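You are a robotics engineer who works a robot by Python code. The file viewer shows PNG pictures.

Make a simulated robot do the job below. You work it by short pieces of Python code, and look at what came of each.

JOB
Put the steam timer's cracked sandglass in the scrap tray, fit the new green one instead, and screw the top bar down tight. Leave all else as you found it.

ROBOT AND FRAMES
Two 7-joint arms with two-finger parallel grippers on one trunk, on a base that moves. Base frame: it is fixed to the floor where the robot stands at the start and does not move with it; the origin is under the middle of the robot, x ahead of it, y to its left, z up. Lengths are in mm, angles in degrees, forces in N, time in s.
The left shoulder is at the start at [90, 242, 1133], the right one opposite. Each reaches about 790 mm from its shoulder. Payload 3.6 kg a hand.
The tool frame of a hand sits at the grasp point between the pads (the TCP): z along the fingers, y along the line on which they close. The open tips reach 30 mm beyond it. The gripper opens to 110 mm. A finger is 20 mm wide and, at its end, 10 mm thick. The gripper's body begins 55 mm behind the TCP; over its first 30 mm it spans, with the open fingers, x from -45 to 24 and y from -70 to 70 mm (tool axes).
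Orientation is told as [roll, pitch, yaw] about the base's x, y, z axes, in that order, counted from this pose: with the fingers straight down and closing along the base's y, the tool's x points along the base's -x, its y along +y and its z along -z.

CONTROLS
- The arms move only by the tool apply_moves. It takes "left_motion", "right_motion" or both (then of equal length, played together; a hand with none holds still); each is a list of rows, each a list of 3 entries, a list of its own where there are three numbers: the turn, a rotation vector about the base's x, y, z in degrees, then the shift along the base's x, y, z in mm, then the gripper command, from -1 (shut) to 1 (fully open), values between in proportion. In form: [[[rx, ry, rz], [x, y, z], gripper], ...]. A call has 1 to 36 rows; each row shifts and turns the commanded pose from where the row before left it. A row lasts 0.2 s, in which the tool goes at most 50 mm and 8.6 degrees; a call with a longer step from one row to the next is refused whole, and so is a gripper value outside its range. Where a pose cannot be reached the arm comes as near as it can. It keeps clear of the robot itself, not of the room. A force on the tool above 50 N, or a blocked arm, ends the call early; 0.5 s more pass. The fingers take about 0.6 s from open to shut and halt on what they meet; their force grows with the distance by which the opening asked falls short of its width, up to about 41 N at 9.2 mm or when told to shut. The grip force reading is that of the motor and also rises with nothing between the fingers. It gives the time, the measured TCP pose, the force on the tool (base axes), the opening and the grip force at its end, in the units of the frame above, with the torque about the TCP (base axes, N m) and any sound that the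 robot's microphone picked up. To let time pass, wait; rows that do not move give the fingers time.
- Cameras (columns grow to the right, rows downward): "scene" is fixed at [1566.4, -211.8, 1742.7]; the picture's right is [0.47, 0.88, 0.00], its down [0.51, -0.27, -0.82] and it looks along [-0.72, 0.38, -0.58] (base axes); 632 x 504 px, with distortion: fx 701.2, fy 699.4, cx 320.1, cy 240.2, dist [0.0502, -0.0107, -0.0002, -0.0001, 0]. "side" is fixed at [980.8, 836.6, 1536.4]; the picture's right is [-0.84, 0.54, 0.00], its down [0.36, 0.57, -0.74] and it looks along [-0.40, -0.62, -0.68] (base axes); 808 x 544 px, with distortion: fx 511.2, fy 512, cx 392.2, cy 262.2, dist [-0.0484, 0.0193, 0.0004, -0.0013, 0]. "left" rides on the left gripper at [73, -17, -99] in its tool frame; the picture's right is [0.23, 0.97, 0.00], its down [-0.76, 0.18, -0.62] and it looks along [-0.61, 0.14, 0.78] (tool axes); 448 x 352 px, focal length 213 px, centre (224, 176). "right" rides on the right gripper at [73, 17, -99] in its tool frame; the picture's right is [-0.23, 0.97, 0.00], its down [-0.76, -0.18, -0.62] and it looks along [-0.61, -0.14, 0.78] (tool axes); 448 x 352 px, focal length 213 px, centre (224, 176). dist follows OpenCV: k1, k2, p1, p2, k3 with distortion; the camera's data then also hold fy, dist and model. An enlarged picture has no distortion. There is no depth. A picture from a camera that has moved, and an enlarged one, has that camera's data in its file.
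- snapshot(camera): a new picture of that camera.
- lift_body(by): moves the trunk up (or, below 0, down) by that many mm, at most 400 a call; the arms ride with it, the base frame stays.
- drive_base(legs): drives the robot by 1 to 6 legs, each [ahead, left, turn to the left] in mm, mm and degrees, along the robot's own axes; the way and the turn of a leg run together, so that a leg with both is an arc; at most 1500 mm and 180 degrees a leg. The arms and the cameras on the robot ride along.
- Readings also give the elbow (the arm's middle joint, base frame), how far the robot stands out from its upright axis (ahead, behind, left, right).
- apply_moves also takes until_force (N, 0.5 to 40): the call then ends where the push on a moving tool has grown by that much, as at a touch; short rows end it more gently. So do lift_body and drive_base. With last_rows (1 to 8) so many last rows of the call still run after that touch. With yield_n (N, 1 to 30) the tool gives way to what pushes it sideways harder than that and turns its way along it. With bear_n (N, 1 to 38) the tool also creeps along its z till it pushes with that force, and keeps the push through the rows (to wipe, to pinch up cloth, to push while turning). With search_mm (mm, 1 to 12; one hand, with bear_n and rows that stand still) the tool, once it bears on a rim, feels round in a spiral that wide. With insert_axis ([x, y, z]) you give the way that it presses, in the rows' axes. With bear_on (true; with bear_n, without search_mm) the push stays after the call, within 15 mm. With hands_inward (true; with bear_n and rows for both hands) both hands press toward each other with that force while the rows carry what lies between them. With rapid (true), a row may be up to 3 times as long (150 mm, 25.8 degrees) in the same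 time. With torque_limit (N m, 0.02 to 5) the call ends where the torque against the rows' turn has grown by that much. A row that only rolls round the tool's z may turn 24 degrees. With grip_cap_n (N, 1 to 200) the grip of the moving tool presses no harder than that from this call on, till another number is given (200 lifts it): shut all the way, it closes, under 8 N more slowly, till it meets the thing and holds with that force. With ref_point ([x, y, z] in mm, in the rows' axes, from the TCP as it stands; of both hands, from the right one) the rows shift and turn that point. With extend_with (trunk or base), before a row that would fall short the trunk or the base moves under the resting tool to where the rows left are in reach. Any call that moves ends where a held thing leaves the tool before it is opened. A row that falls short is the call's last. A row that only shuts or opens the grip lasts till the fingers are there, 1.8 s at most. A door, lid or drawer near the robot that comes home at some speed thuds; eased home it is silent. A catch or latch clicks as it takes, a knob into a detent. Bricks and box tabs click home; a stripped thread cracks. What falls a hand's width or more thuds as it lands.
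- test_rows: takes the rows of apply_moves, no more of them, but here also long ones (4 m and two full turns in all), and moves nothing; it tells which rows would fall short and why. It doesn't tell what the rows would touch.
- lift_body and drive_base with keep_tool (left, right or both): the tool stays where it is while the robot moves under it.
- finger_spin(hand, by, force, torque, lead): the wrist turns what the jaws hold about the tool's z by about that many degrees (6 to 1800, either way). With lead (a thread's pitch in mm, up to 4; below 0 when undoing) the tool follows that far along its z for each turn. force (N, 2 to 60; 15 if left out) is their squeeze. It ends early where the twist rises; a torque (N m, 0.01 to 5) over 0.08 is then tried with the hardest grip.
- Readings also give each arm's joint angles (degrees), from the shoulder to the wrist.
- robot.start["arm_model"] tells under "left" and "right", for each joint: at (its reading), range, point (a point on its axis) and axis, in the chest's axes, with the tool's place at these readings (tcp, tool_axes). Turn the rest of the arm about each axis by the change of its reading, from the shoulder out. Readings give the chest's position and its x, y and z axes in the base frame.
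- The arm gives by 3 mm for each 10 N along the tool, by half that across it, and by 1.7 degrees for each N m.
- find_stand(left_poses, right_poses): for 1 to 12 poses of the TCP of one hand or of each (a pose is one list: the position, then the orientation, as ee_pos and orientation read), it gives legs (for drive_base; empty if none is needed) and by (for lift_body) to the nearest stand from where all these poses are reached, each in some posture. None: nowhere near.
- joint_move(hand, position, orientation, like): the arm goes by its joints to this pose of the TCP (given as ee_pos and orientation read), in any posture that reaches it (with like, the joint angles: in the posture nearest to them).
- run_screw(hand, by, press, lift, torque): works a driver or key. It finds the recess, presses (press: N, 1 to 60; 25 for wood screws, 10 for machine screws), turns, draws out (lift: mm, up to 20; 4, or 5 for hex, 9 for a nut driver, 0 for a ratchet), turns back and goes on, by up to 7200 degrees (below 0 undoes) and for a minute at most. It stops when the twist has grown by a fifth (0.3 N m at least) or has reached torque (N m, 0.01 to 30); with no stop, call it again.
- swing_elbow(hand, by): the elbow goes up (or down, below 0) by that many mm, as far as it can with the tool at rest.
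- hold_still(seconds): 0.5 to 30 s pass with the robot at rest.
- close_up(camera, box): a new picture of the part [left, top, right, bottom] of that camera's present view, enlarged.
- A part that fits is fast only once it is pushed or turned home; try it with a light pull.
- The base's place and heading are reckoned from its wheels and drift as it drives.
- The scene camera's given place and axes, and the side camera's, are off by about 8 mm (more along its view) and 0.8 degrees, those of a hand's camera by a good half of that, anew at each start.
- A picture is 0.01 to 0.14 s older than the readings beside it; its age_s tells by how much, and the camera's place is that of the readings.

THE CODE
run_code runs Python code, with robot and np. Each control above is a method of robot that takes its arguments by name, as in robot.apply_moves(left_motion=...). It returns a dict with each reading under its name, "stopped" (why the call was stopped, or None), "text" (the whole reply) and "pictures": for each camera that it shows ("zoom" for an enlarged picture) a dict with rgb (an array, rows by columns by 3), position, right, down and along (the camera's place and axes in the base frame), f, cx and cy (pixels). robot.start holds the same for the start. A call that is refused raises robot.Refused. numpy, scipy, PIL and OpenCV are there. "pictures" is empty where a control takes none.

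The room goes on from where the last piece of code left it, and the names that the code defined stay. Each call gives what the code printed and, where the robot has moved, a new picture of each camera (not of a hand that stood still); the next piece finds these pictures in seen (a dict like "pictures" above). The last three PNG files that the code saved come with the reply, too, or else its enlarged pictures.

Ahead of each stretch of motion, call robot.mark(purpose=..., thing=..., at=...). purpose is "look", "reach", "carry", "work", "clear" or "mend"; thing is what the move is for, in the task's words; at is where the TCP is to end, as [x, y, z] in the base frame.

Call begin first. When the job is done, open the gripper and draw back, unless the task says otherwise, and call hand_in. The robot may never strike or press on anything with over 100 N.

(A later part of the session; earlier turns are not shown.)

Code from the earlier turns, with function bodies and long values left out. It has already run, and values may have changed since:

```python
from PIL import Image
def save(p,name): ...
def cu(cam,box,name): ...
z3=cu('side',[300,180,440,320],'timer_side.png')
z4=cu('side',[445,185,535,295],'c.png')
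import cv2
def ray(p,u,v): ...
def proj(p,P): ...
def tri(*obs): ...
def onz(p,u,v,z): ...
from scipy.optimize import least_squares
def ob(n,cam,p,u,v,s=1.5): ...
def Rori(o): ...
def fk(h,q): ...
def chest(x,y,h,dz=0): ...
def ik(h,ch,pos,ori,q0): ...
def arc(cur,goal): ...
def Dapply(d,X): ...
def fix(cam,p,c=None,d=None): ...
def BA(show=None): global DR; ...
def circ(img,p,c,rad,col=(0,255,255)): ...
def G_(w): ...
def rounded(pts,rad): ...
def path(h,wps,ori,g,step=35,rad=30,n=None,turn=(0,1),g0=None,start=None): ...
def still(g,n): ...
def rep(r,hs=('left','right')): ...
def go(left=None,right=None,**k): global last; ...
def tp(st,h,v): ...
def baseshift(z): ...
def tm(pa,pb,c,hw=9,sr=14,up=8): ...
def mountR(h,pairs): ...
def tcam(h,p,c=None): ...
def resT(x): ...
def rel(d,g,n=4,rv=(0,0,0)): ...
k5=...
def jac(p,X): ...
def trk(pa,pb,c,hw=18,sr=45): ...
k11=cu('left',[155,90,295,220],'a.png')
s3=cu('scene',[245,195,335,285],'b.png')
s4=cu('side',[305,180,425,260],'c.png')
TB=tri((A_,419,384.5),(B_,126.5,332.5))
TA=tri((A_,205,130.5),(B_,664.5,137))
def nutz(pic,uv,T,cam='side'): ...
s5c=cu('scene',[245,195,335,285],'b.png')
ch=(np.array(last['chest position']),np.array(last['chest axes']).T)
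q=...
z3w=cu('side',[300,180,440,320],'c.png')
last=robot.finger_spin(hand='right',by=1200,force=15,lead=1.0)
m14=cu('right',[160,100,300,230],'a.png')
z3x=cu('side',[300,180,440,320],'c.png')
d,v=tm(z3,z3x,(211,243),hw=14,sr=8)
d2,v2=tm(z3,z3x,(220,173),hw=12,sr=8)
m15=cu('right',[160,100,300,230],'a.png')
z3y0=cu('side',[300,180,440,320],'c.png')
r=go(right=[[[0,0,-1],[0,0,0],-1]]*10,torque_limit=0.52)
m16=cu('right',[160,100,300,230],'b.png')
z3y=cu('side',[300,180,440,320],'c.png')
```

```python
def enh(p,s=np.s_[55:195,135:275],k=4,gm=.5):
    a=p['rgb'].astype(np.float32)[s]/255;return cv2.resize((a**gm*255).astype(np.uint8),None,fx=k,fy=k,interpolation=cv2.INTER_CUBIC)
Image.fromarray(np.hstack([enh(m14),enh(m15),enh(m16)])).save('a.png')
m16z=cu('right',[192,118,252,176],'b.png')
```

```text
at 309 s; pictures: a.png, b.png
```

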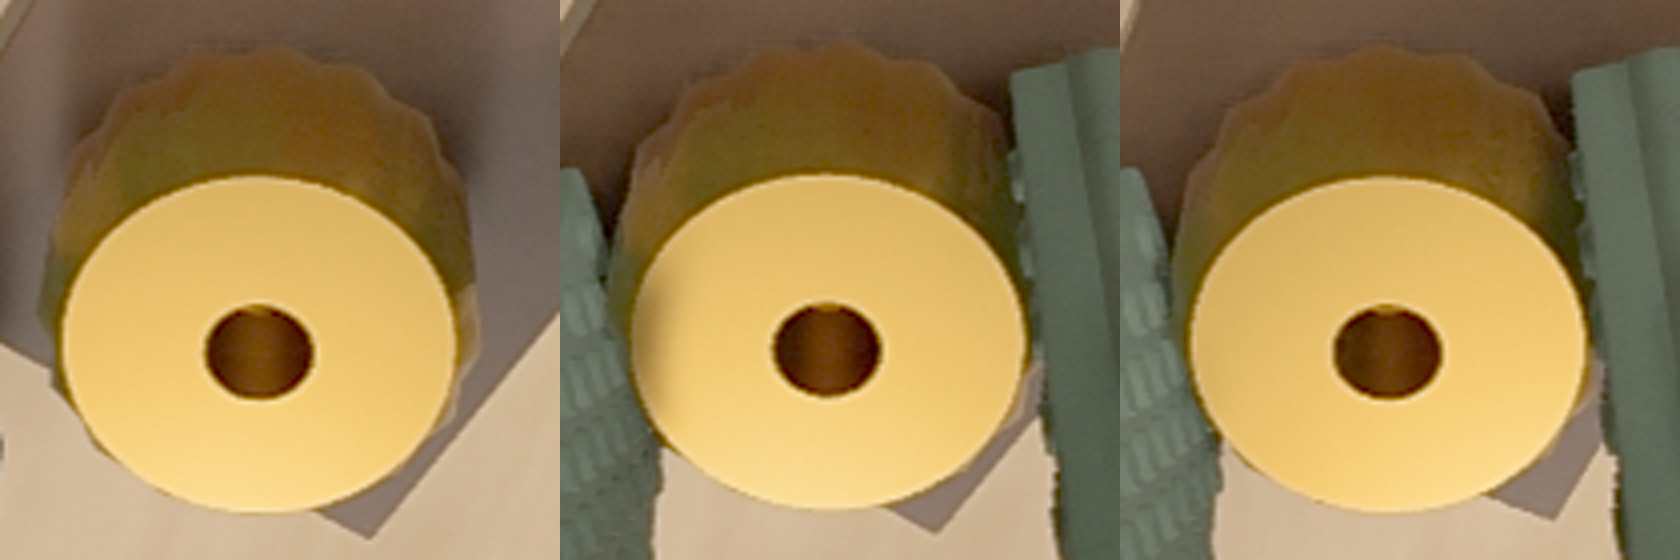

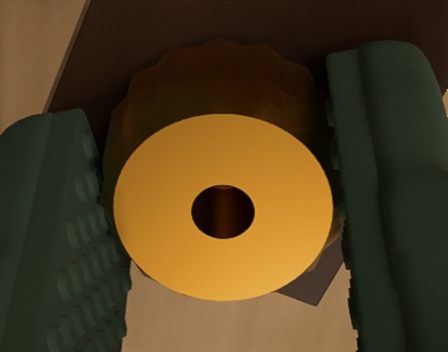

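```python
p=np.array(last['right_ee_pos'])
rows=path('right',[[p[0],p[1],1085],[850,230,1125]],None,G_(60),g0=G_(42),step=36,rad=30)
t=robot.test_rows(right_motion=rows)['text'];print(t);assert 'every row' in t
robot.mark(purpose='clear',thing='top bar nut at the red end',at=[850,230,1125])
r=go(right=still(G_(42),1)+rows)
s3b=cu('scene',[245,195,335,285],'b.png');s4b=cu('side',[305,180,425,260],'c.png')
TA2=tri((fix('scene',s3b),*trk(s3,s3b,(205,130.5),9,12)),(fix('side',s4b),*(trk(s4,s4b,(664.5,147),16,14)-[0,10])));print(TA,TA2)
o=onz(tcam('left',k11),222,118.5,45.5)-[0.9,-0.4,0];d=Rori(last['left_orientation'])@[o[0],o[1],0];print(o,d)
assert np.linalg.norm(d)<4 and np.linalg.norm(TA2[0]-TA[0])<4
robot.mark(purpose='reach',thing='top bar nut at the yellow end',at=[458,167,883])
r=go(left=rel([d[0],d[1],-29.5],G_(38),n=4)+still(-1,1),grip_cap_n=15)
k12=cu('left',[155,100,295,230],'a.png');print(tm(k5,k12,(223,152),hw=22,sr=10))
assert 22<r['left_opening']<28
p=np.array(last['left_ee_pos'])
rows=path('left',[[p[0],p[1],1075],[TA2[0][0],TA2[0][1],1075],[TA2[0][0],TA2[0][1],1048.5]],[0,0,60],-1,step=32,rad=40,turn=(0.55,1))
t=robot.test_rows(left_motion=rows)['text'];print(len(rows),t)
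assert 'every row' in t
robot.mark(purpose='carry',thing='top bar nut at the yellow end',at=[558,230,1040])
r=go(left=rows)
k13=cu('left',[155,100,295,230],'a.png');s7=cu('scene',[230,170,320,260],'b.png');s8=cu('side',[365,150,445,230],'c.png')
```

```text
every row is in reach
t 311.3 stopped: None {"right joints allow a turn about the tool's z of": [300.0, -50.0]}
  right [849.0, 230.6, 1126.2] [-0.4, 0.7, 38.6] F [0.1, -0.2, -0.1] T [0.0, 0.01, 0.01] open 60.6 grip 0.0 q [ 142.   79.  -93.  127. -122.  151. -123.]
(array([ 556.6,  229.9, 1011. ]), [0.1, 0.1]) (array([ 558.2,  228.7, 1011. ]), [0.1, 0.1])
[ 1.  -0.4 45.5] [-0.15 -1.07  0.  ]
t 314.2 stopped: None {"left joints allow a turn about the tool's z of": [290.0, -130.0]}
  left [456.6, 167.4, 882.7] [-0.2, 0.1, 60.0] F [0.4, 0.5, 1.8] T [0.0, -0.03, 0.01] open 24.8 grip 12.8 q [ 111.   19. -111.  122.  112.  -82.   81.]
(array([-0.38,  1.25]), 0.99)
12 every row is in reach
t 317.1 stopped: None {"left joints allow a turn about the tool's z of": [290.0, -120.0]}
  left [558.4, 227.6, 1047.6] [-0.1, 0.0, 60.0] F [0.4, 0.2, -0.2] T [-0.01, 0.01, -0.04] open 24.8 grip 12.7 q [ 130.    1. -100.   95.  147.  -95.   73.]
at 317 s; pictures: scene, right, left, side, a.png, b.png, c.png
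```

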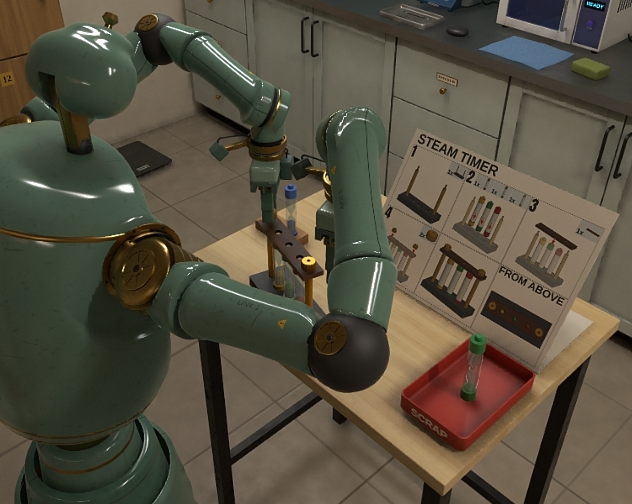

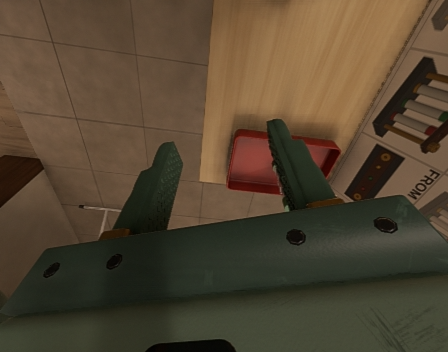

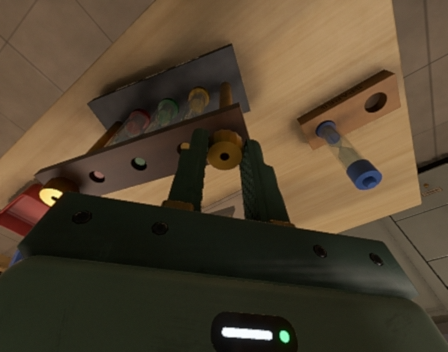

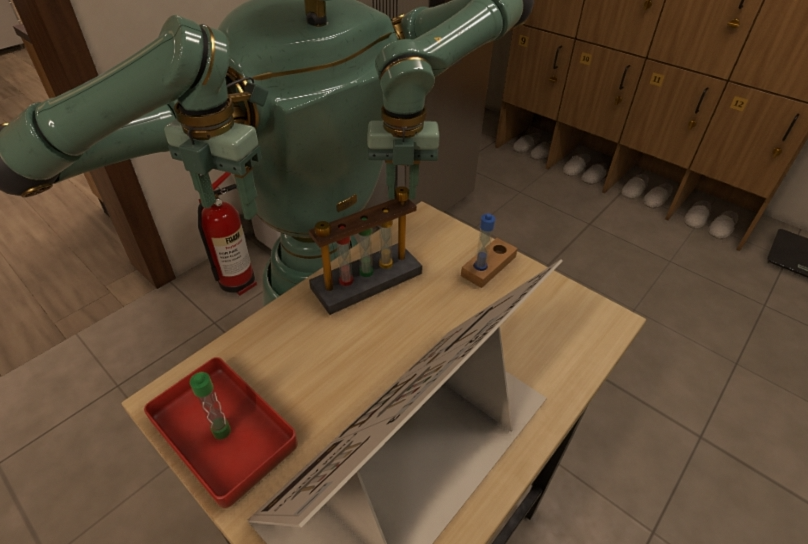

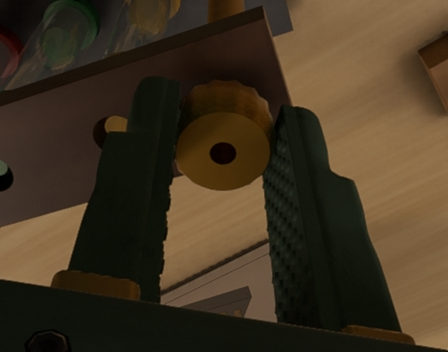

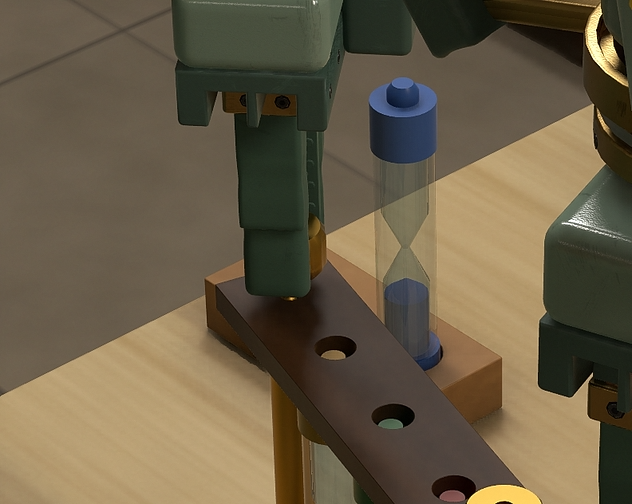

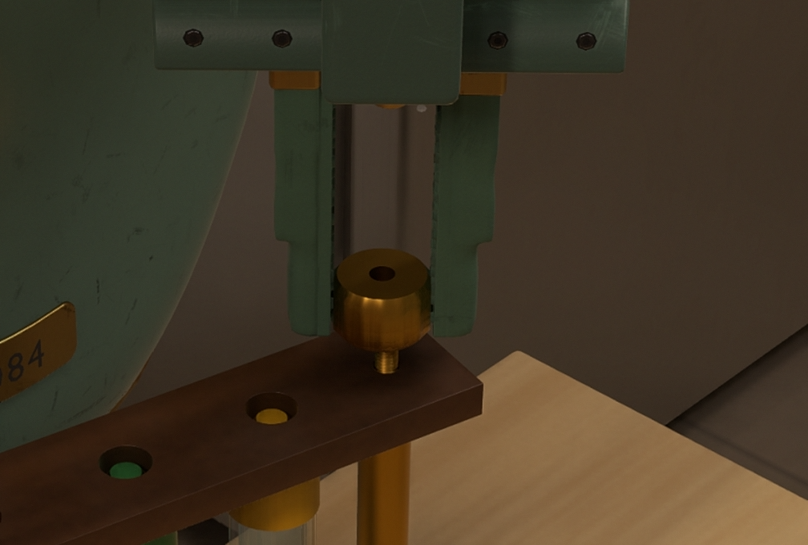

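```python
C5=fix('scene',s5c);C7=fix('scene',s7);C8=fix('side',s8)
rad=44/C5['f']*((np.array([712.3,235.8,1014])-C5['position'])@C5['along']);print(rad)
def fN(X):
    c=X-[0,0,8];e=max(proj(C7,c+rad*np.array([np.cos(t),np.sin(t),0]))[0] for t in np.linspace(0,np.pi,120))
    return np.r_[proj(C8,X)-[382,273.5],e-326.5]
na=least_squares(fN,np.array([558,228,1031.])).x;print(na,TA2[0]-na)
print('stud foot',proj(C8,[*TA2[0][:2],1003.3]),proj(C7,[*TA2[0][:2],1003.3]))
cw=onz(C7,216,287,1003.3);ct=onz(tcam('left',k13),266,18,na[2]-1003.3+15.7)-onz(tcam('left',k13),222.7,153,15.7)
print('by hand camera',cw-Rori(last['left_orientation'])@ct)
```

```text
13.378093175934369
[ 559.67  228.09 1031.35] [ -1.47   0.61 -20.35]
stud foot [386.39 363.07] [287.93 293.5 ]
by hand camera [ 561.62  227.15 1031.41]
at 317 s; pictures: none, as the robot has not moved
```

```python
r=go(left=[[[0,0,0],[-1.55,0.65,-2],-1]]+[[[0,0,0],[0,0,-1.5],-1]]*8,until_force=3)
s8b=cu('side',[365,150,445,230],'c.png');s7b=cu('scene',[230,170,320,260],'b.png')
uv=trk(s8,s8b,(382,273.5));nz=nutz(s8b,uv,TA2[0]);print(uv,nz)
```

```text
t 318.4 stopped: stopped in row 4 (left hand): the force on the tool changed by as much as was asked; the commanded pose now lies on the row's line, as far along as the tool got {"left joints allow a turn about the tool's z of": [290.0, -120.0], 'stopped in row 4 (left hand)': "the force on the tool changed by as much as was asked; the commanded pose now lies on the row's line, as far along as the tool got"}
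  left [557.2, 229.1, 1043.2] [-0.1, 0.0, 60.0] F [0.4, -0.7, -1.6] T [-0.06, -0.01, -0.01] open 24.8 grip 12.3 q [ 130.    1. -100.   95.  146.  -94.   73.]
[390.5 289. ] [ 557.62  229.05 1026.51]
at 318 s; pictures: scene, left, side, c.png, b.png
```

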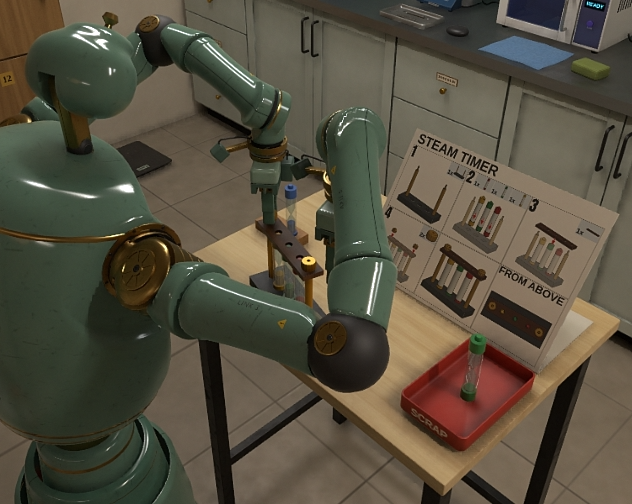

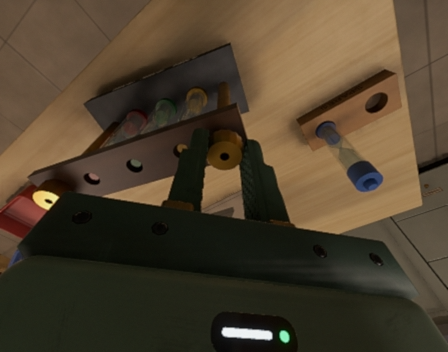

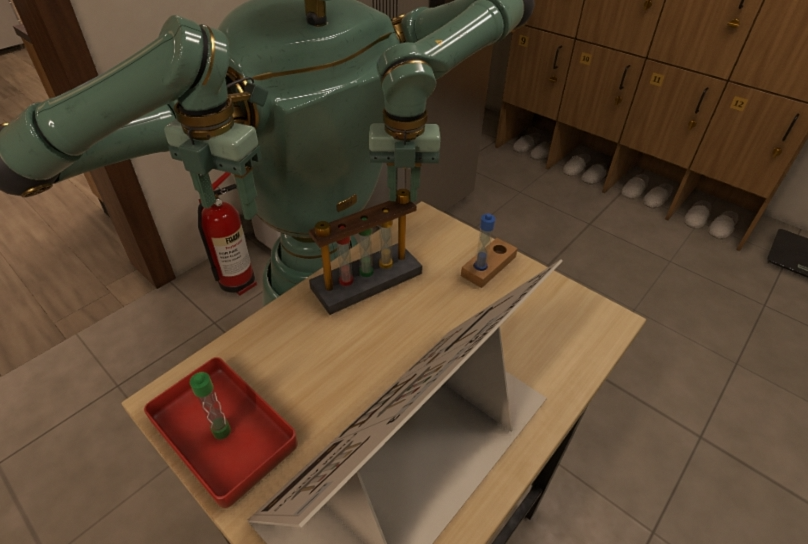

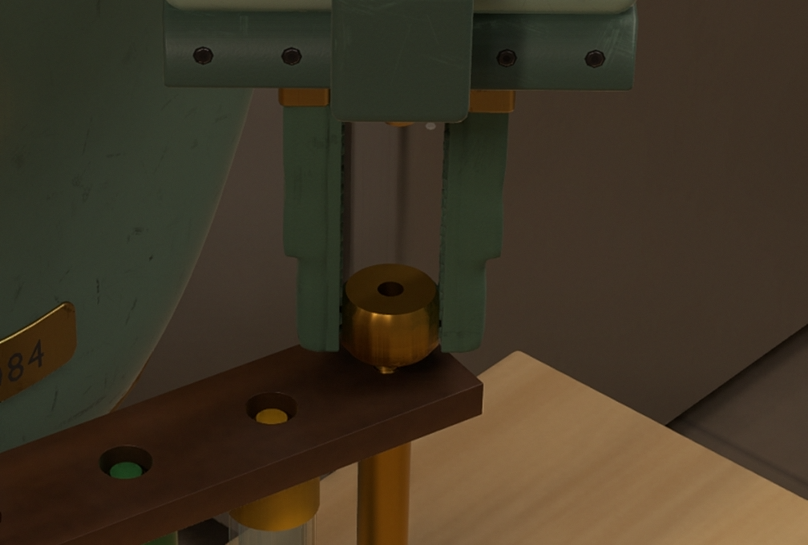

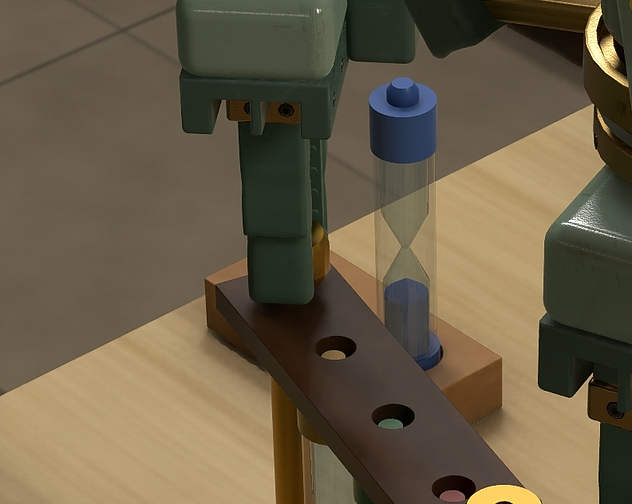

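```python
ds=tm(s7,s7b,(262,103),hw=24,sr=16);d8=tm(s8,s8b,(382,274),hw=20,sr=20);print(ds,d8)
J=np.vstack([jac(C7,na+[0,0,60]),jac(C8,na)]);mv=np.linalg.lstsq(J,np.r_[ds[0],d8[0]],rcond=None)[0];print(mv,na+mv,TA2[0]-(na+mv))
Image.fromarray(np.hstack([enh(s8b,np.s_[250:390,320:460],5,.7),enh(s7b,np.s_[190:330,220:360],5,.7)])).save('a.png')
Image.fromarray(np.hstack([enh(s3b,np.s_[115:175,175:235],8,.8),enh(s4b,np.s_[120:180,628:688],8,.7)])).save('b.png')
print(proj(fix('scene',s3b),TA2[0]),proj(fix('side',s4b),TA2[0]))
```

```text
(array([3.88, 7.88]), 0.97) (array([ 8.38, 15.5 ]), 0.99)
[-1.48  1.79 -4.18] [ 558.19  229.87 1027.18] [  0.01  -1.17 -16.18]
[203.61 134.16] [656.9  136.14]
at 318 s; pictures: a.png, b.png
```

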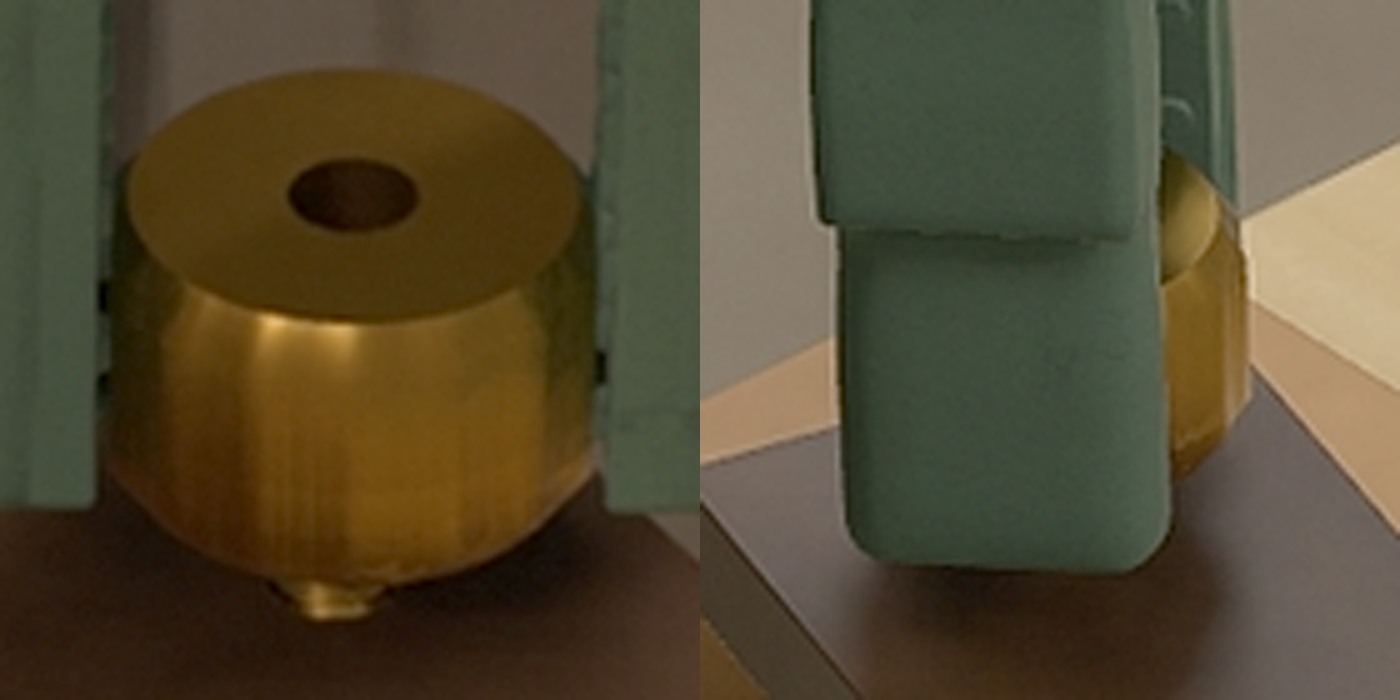

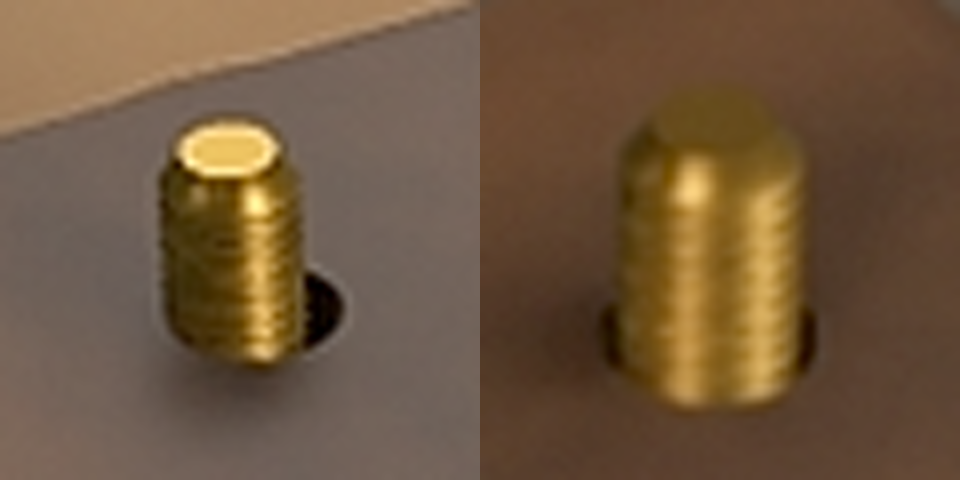

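```python
r=go(left=[[[0,0,0],[0.15,-1.1,0],-1]]+[[[0,0,0],[0,0,-1.2],-1]]*6,until_force=3)
s8c=cu('side',[365,150,445,230],'c.png');s7c=cu('scene',[230,170,320,260],'b.png')
ds=tm(s7,s7c,(262,103),hw=24,sr=26,up=4);d8=tm(s8,s8c,(382,274),hw=20,sr=36,up=4);print(ds,d8)
mv=np.linalg.lstsq(J,np.r_[ds[0],d8[0]],rcond=None)[0];print(na+mv,TA2[0]-(na+mv))
```

```text
t 320.1 stopped: stopped in row 6 (left hand): the force on the tool changed by as much as was asked; the commanded pose now lies on the row's line, as far along as the tool got {"left joints allow a turn about the tool's z of": [290.0, -120.0], 'stopped in row 6 (left hand)': "the force on the tool changed by as much as was asked; the commanded pose now lies on the row's line, as far along as the tool got"}
  left [556.7, 228.7, 1040.1] [-0.2, -0.1, 60.0] F [1.3, 1.2, -1.3] T [0.03, -0.04, -0.03] open 24.8 grip 13.1 q [ 130.    1. -100.   96.  146.  -94.   73.]
(array([-0.75, 18.5 ]), 0.97) (array([ 5.75, 24.75]), 0.99)
[ 557.92  228.29 1023.39] [  0.28   0.41 -12.39]
at 320 s; pictures: scene, left, side, c.png, b.png
```

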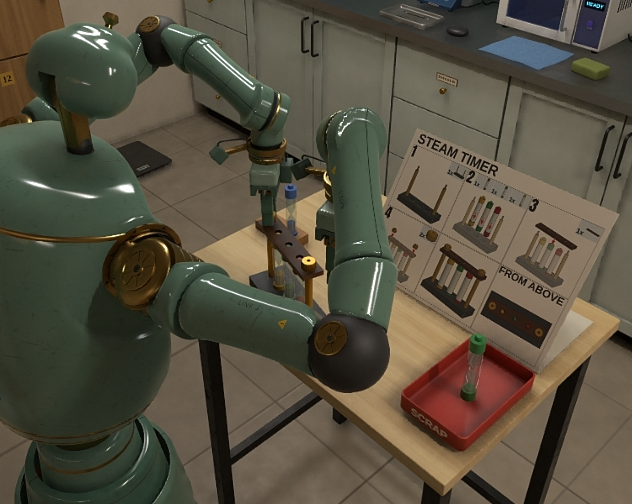

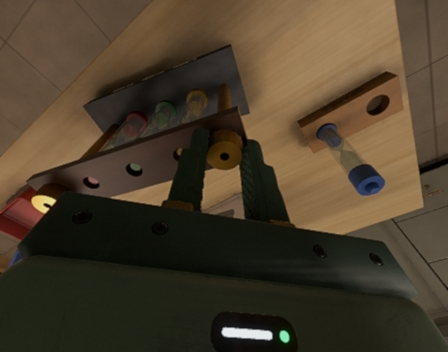

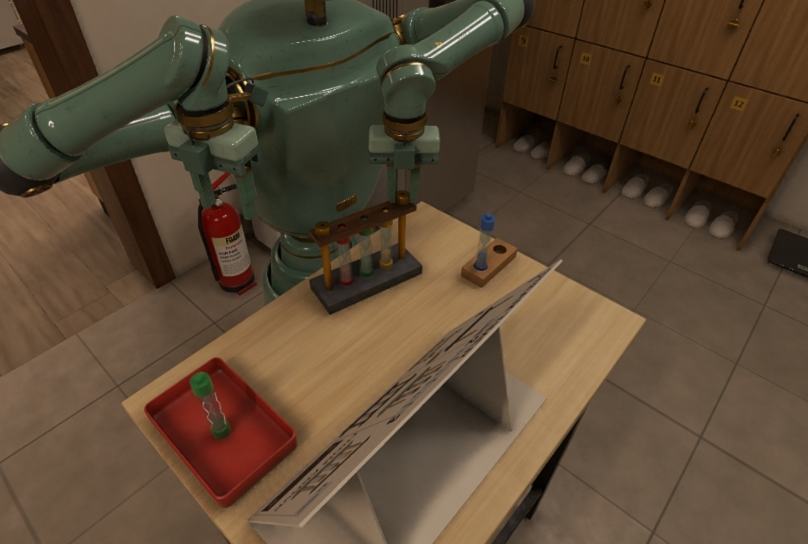

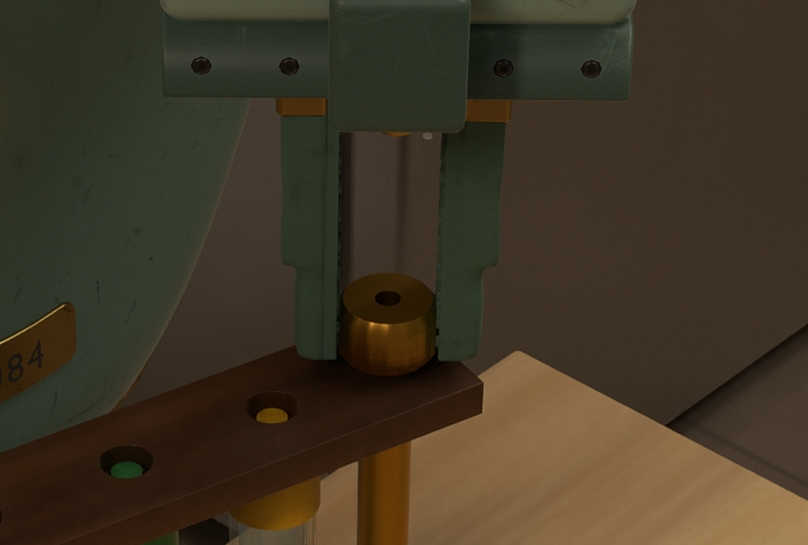

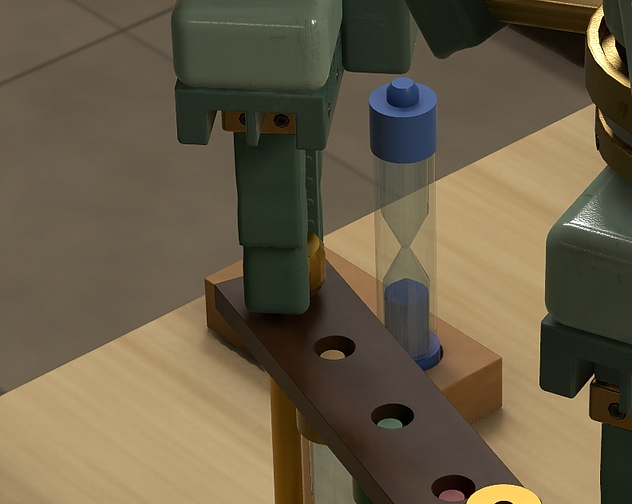

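```python
z3A=cu('side',[300,180,440,320],'c.png')
robot.mark(purpose='work',thing='top bar nut at the yellow end',at=[557,229,1036])
last=robot.finger_spin(hand='left',by=1800,force=15,lead=1.0);rep(last,['left'])
k14=cu('left',[155,100,295,230],'a.png');s7d=cu('scene',[230,170,320,260],'b.png');z3B=cu('side',[300,180,440,320],'c.png')
print([tm(z3A,z3B,c,hw=14,sr=30,up=4) for c in((248,490),(608,336))])
```

```text
t 391.6 stopped: it turns too hard, or the strokes slip, at about 0.38 N m {'left_mean force': [0.0, -0.19, 0.22], 'right_mean force': [-0.08, -0.08, -0.06], 'fingers rolled': 1510.0, 'strokes': 12}
  left [546.2, 239.2, 1038.6] [-0.2, -0.3, -11.5] F [-1.4, -0.5, -0.2] T [0.01, 0.01, 0.0] open 39.3 grip 0.1 q [ 133.    1. -105.   95.  148.  -90.   -5.]
[(array([16.  , -6.75]), 0.98), (array([26.5,  8. ]), 0.99)]
at 392 s; pictures: scene, left, side, a.png, b.png, c.png
```

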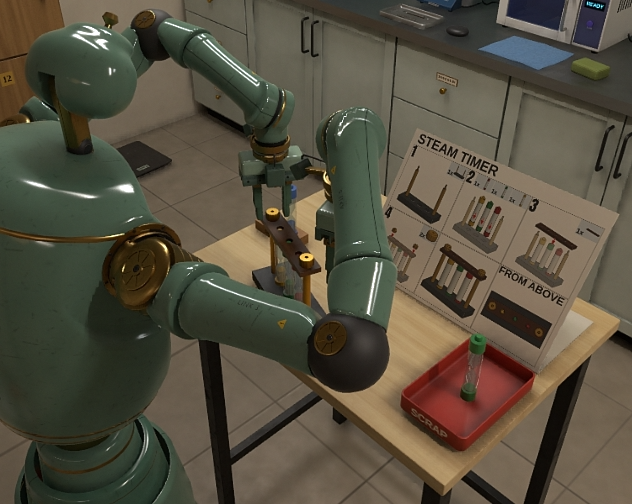

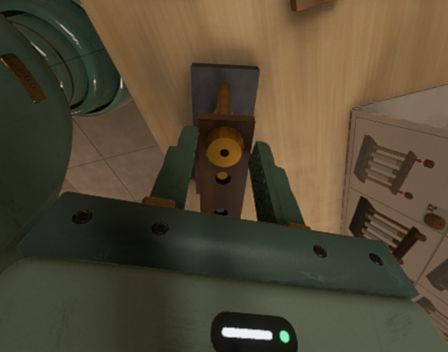

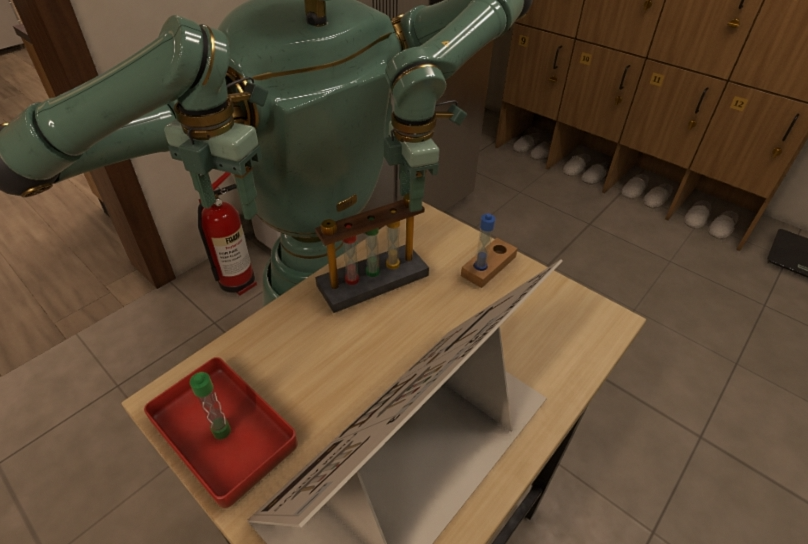

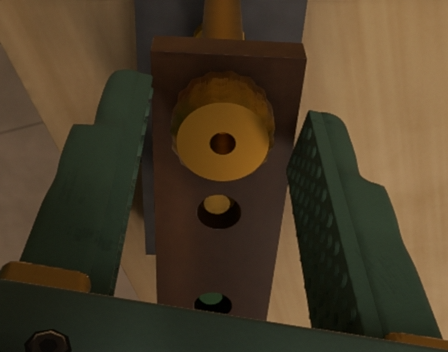

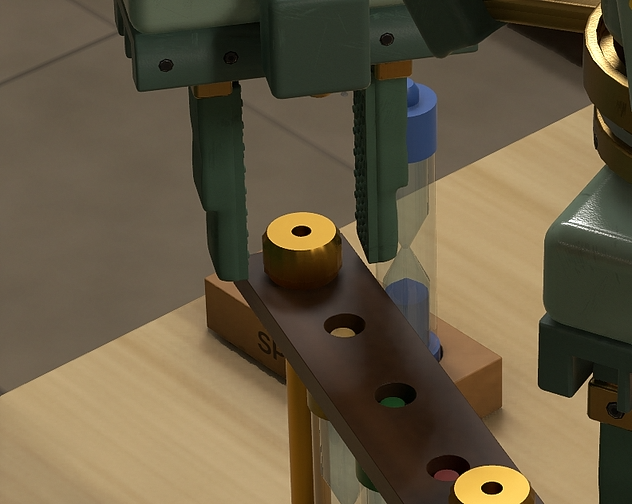

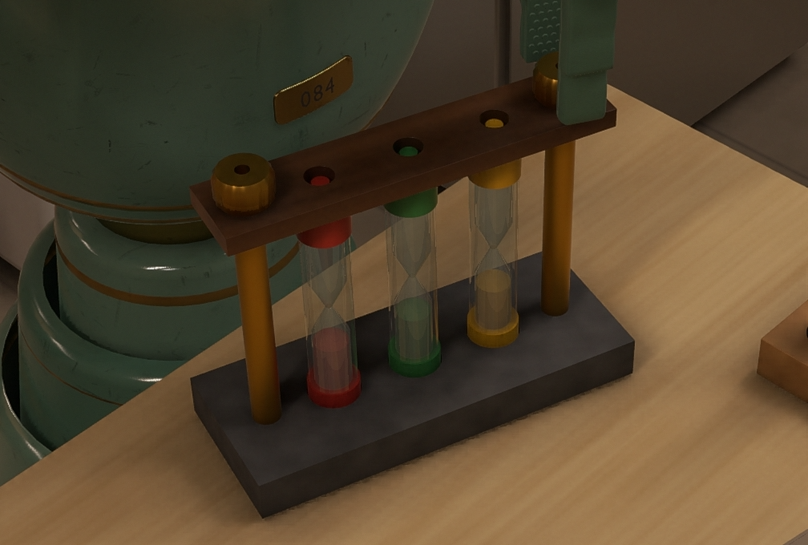

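```python
C7=fix('scene',s7d);Z=fix('side',z3B)
print('A',tri((C7,301.5,231),(Z,561,65.5)),'B',tri((C7,492,488),(Z,242,170)),'holes',tri((C7,344.5,325),(Z,494,118.5)),tri((C7,395.5,395),(Z,408,146)))
r=go(left=[[[0,0,0],[0,0,-2],G_(32)]]+still(-1,1),grip_cap_n=200)
k15=cu('left',[155,100,295,230],'a.png');z3C=cu('side',[300,180,440,320],'c.png')
r=go(left=[[[0,0,-1.2],[0,0,0],-1]]*9,torque_limit=0.5)
k16=cu('left',[155,100,295,230],'b.png');z3D=cu('side',[300,180,440,320],'c.png')
print([tm(z3C,z3D,c,hw=14,sr=30,up=4) for c in((262,486),(633,342))])
sl=np.s_[60:200,155:295];Image.fromarray(np.hstack([enh(k15,sl),enh(k16,sl)])).save('a.png')
```

```text
A (array([ 548.3,  238.2, 1019.6]), [0.0, 0.0]) B (array([ 703.3,  236.1, 1019.2]), [0.1, 0.1]) holes (array([ 583. ,  238.5, 1003.2]), [0.0, 0.0]) (array([ 626. ,  237.7, 1003.4]), [0.3, 0.3])
t 392.3 stopped: None {"left joints allow a turn about the tool's z of": [220.0, -190.0]}
  left [546.5, 238.9, 1038.2] [-0.2, -0.3, -11.4] F [-0.4, -0.1, 2.8] T [0.1, 0.07, 0.0] open 25.1 grip 41.1 q [ 133.    1. -105.   94.  148.  -90.   -5.]
t 395.2 stopped: None {"left joints allow a turn about the tool's z of": [210.0, -210.0]}
  left [548.0, 238.1, 1038.8] [-0.2, -0.4, -21.9] F [0.1, -1.2, 3.1] T [-0.03, -0.01, 0.2] open 25.1 grip 40.8 q [ 130.    2. -103.   95.  147.  -92.  -13.]
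[(array([0., 0.]), 0.99), (array([0., 0.]), 1.0)]
at 395 s; pictures: scene, left, side, b.png, c.png, a.png
```

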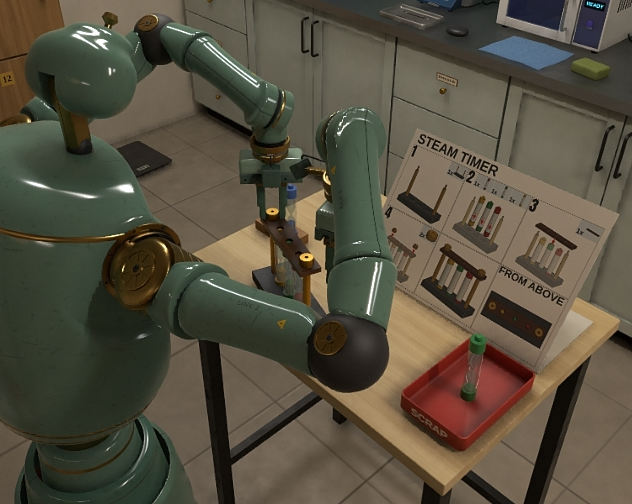

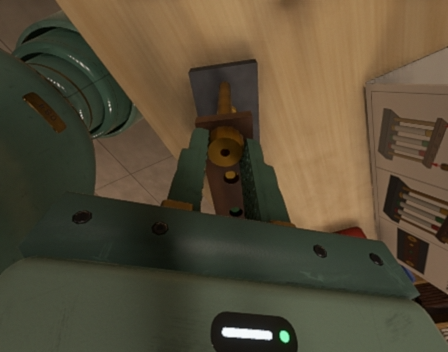

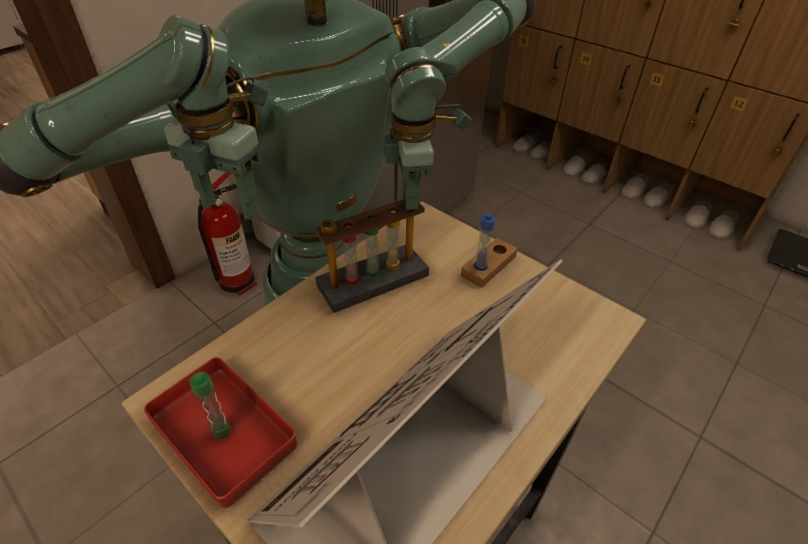

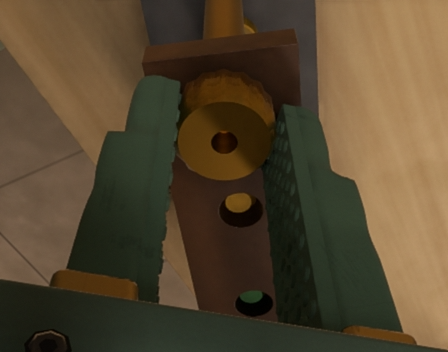

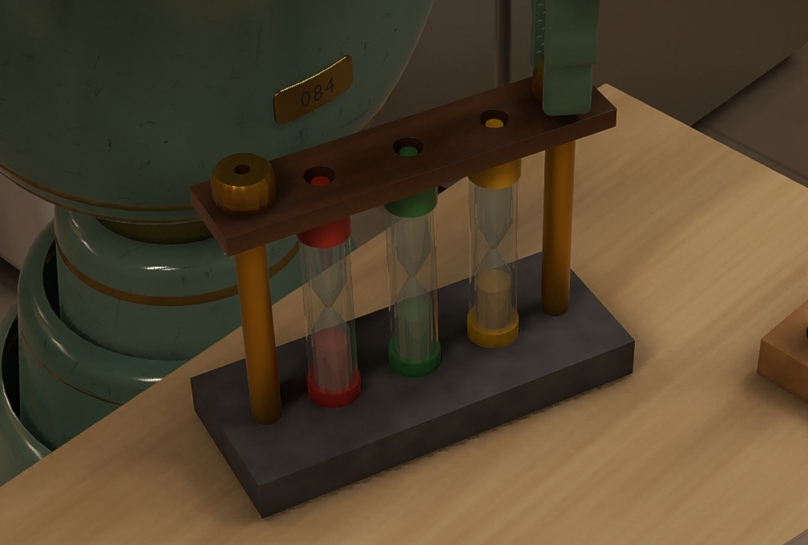

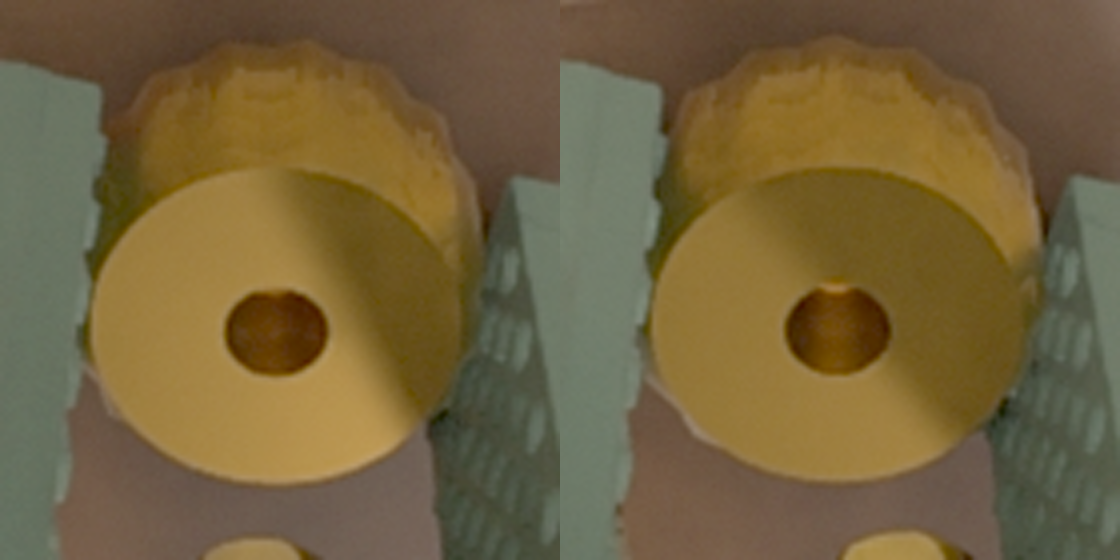

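```python
p=np.array(last['left_ee_pos'])
rows=path('left',[[p[0],p[1],1090],[420,185,1130]],None,G_(60),g0=G_(42),step=36,rad=30)
t=robot.test_rows(left_motion=rows)['text'];print(t);assert 'every row' in t
robot.mark(purpose='clear',thing='top bar nut at the yellow end',at=[420,185,1130])
r=go(left=still(G_(42),1)+rows)
f1=cu('side',[305,180,445,320],'a.png');f2=cu('scene',[385,300,560,460],'b.png');f3=cu('side',[445,185,535,295],'c.png')
print('rack',tm(z4,f3,(366,470),hw=20,sr=8),'blue',tm(z4,f3,(396,160),hw=20,sr=8),'timer',tm(z3D,cu('side',[300,180,440,320],'a.png'),(262,486),hw=14,sr=8))
```

```text
every row is in reach
t 397.6 stopped: None {"left joints allow a turn about the tool's z of": [180.0, -200.0]}
  left [418.8, 184.8, 1127.0] [0.1, -0.2, -22.5] F [0.2, -0.4, -0.3] T [0.0, 0.04, 0.02] open 59.7 grip 0.1 q [ 143.   27. -101.  111.  160. -104.  -15.]
rack (array([ 0.88, -0.38]), 0.93) blue (array([ 0.25, -0.88]), 0.73) timer (array([0., 0.]), 0.98)
at 398 s; pictures: scene, left, side, b.png, c.png, a.png
```

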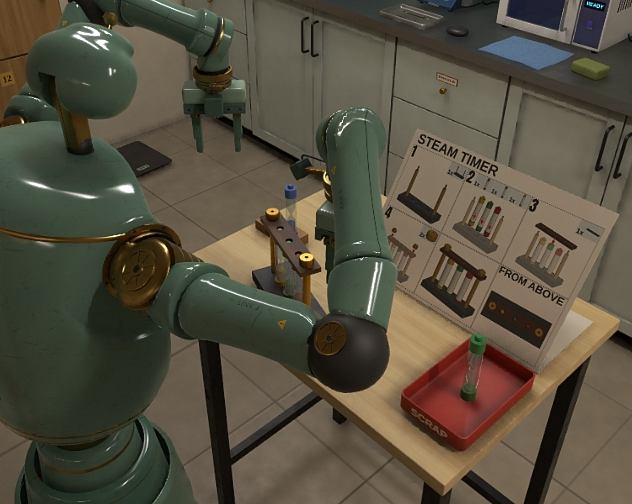

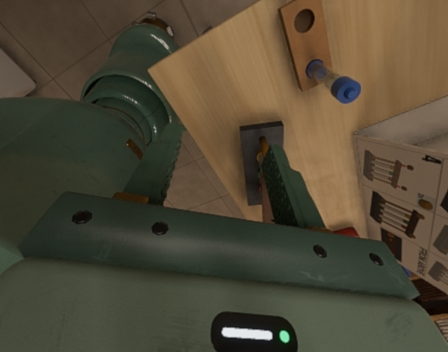

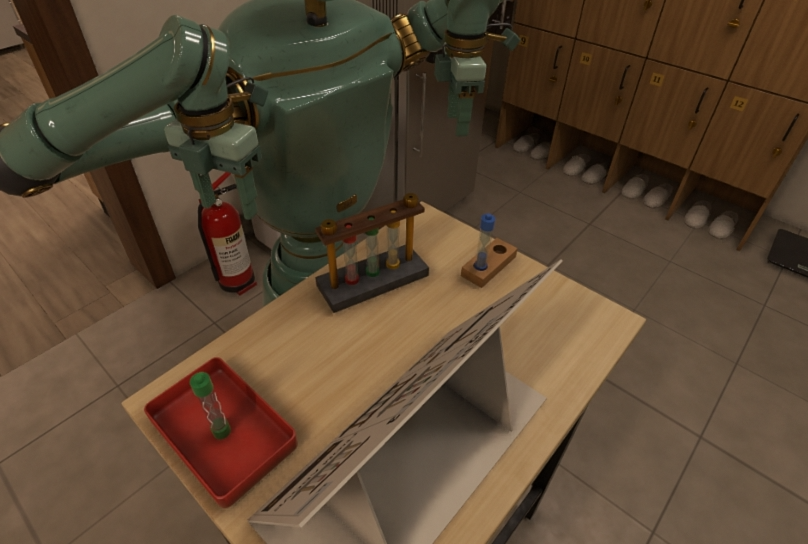

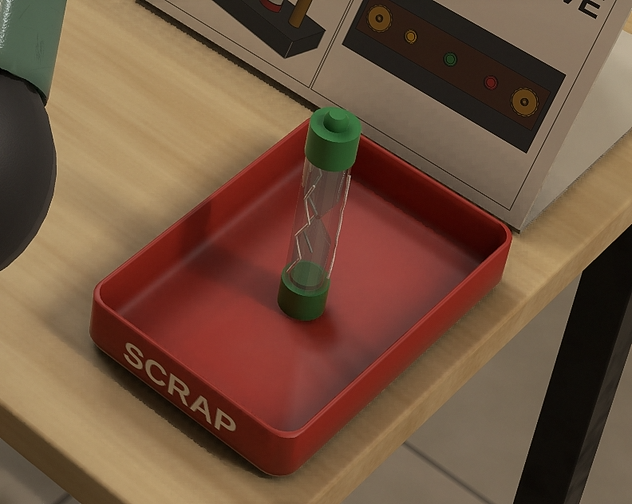

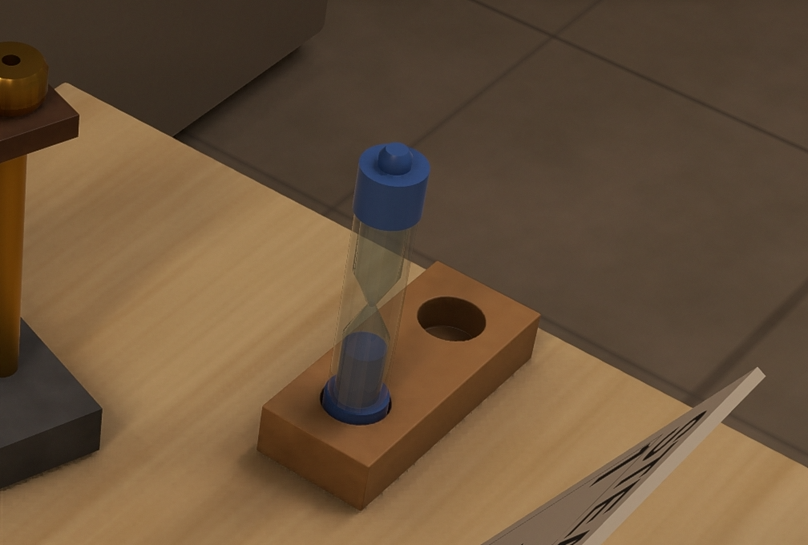

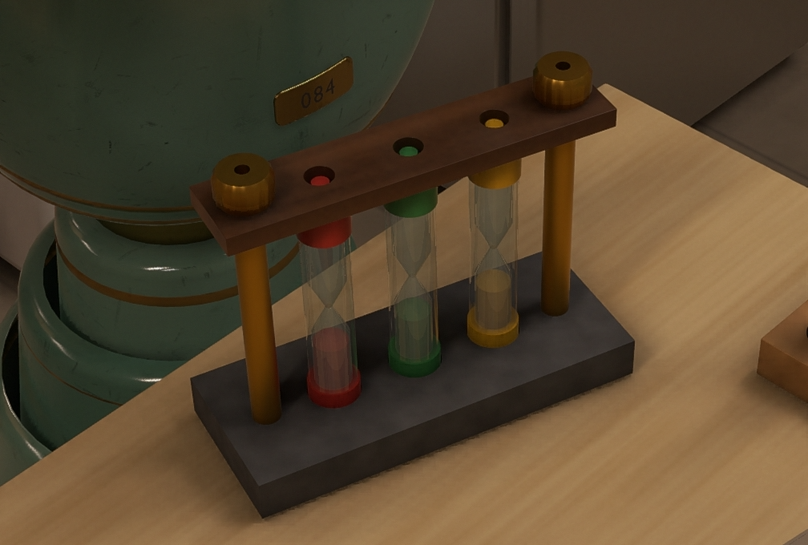

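Request:
hand_in()

```text
Handed in.
```

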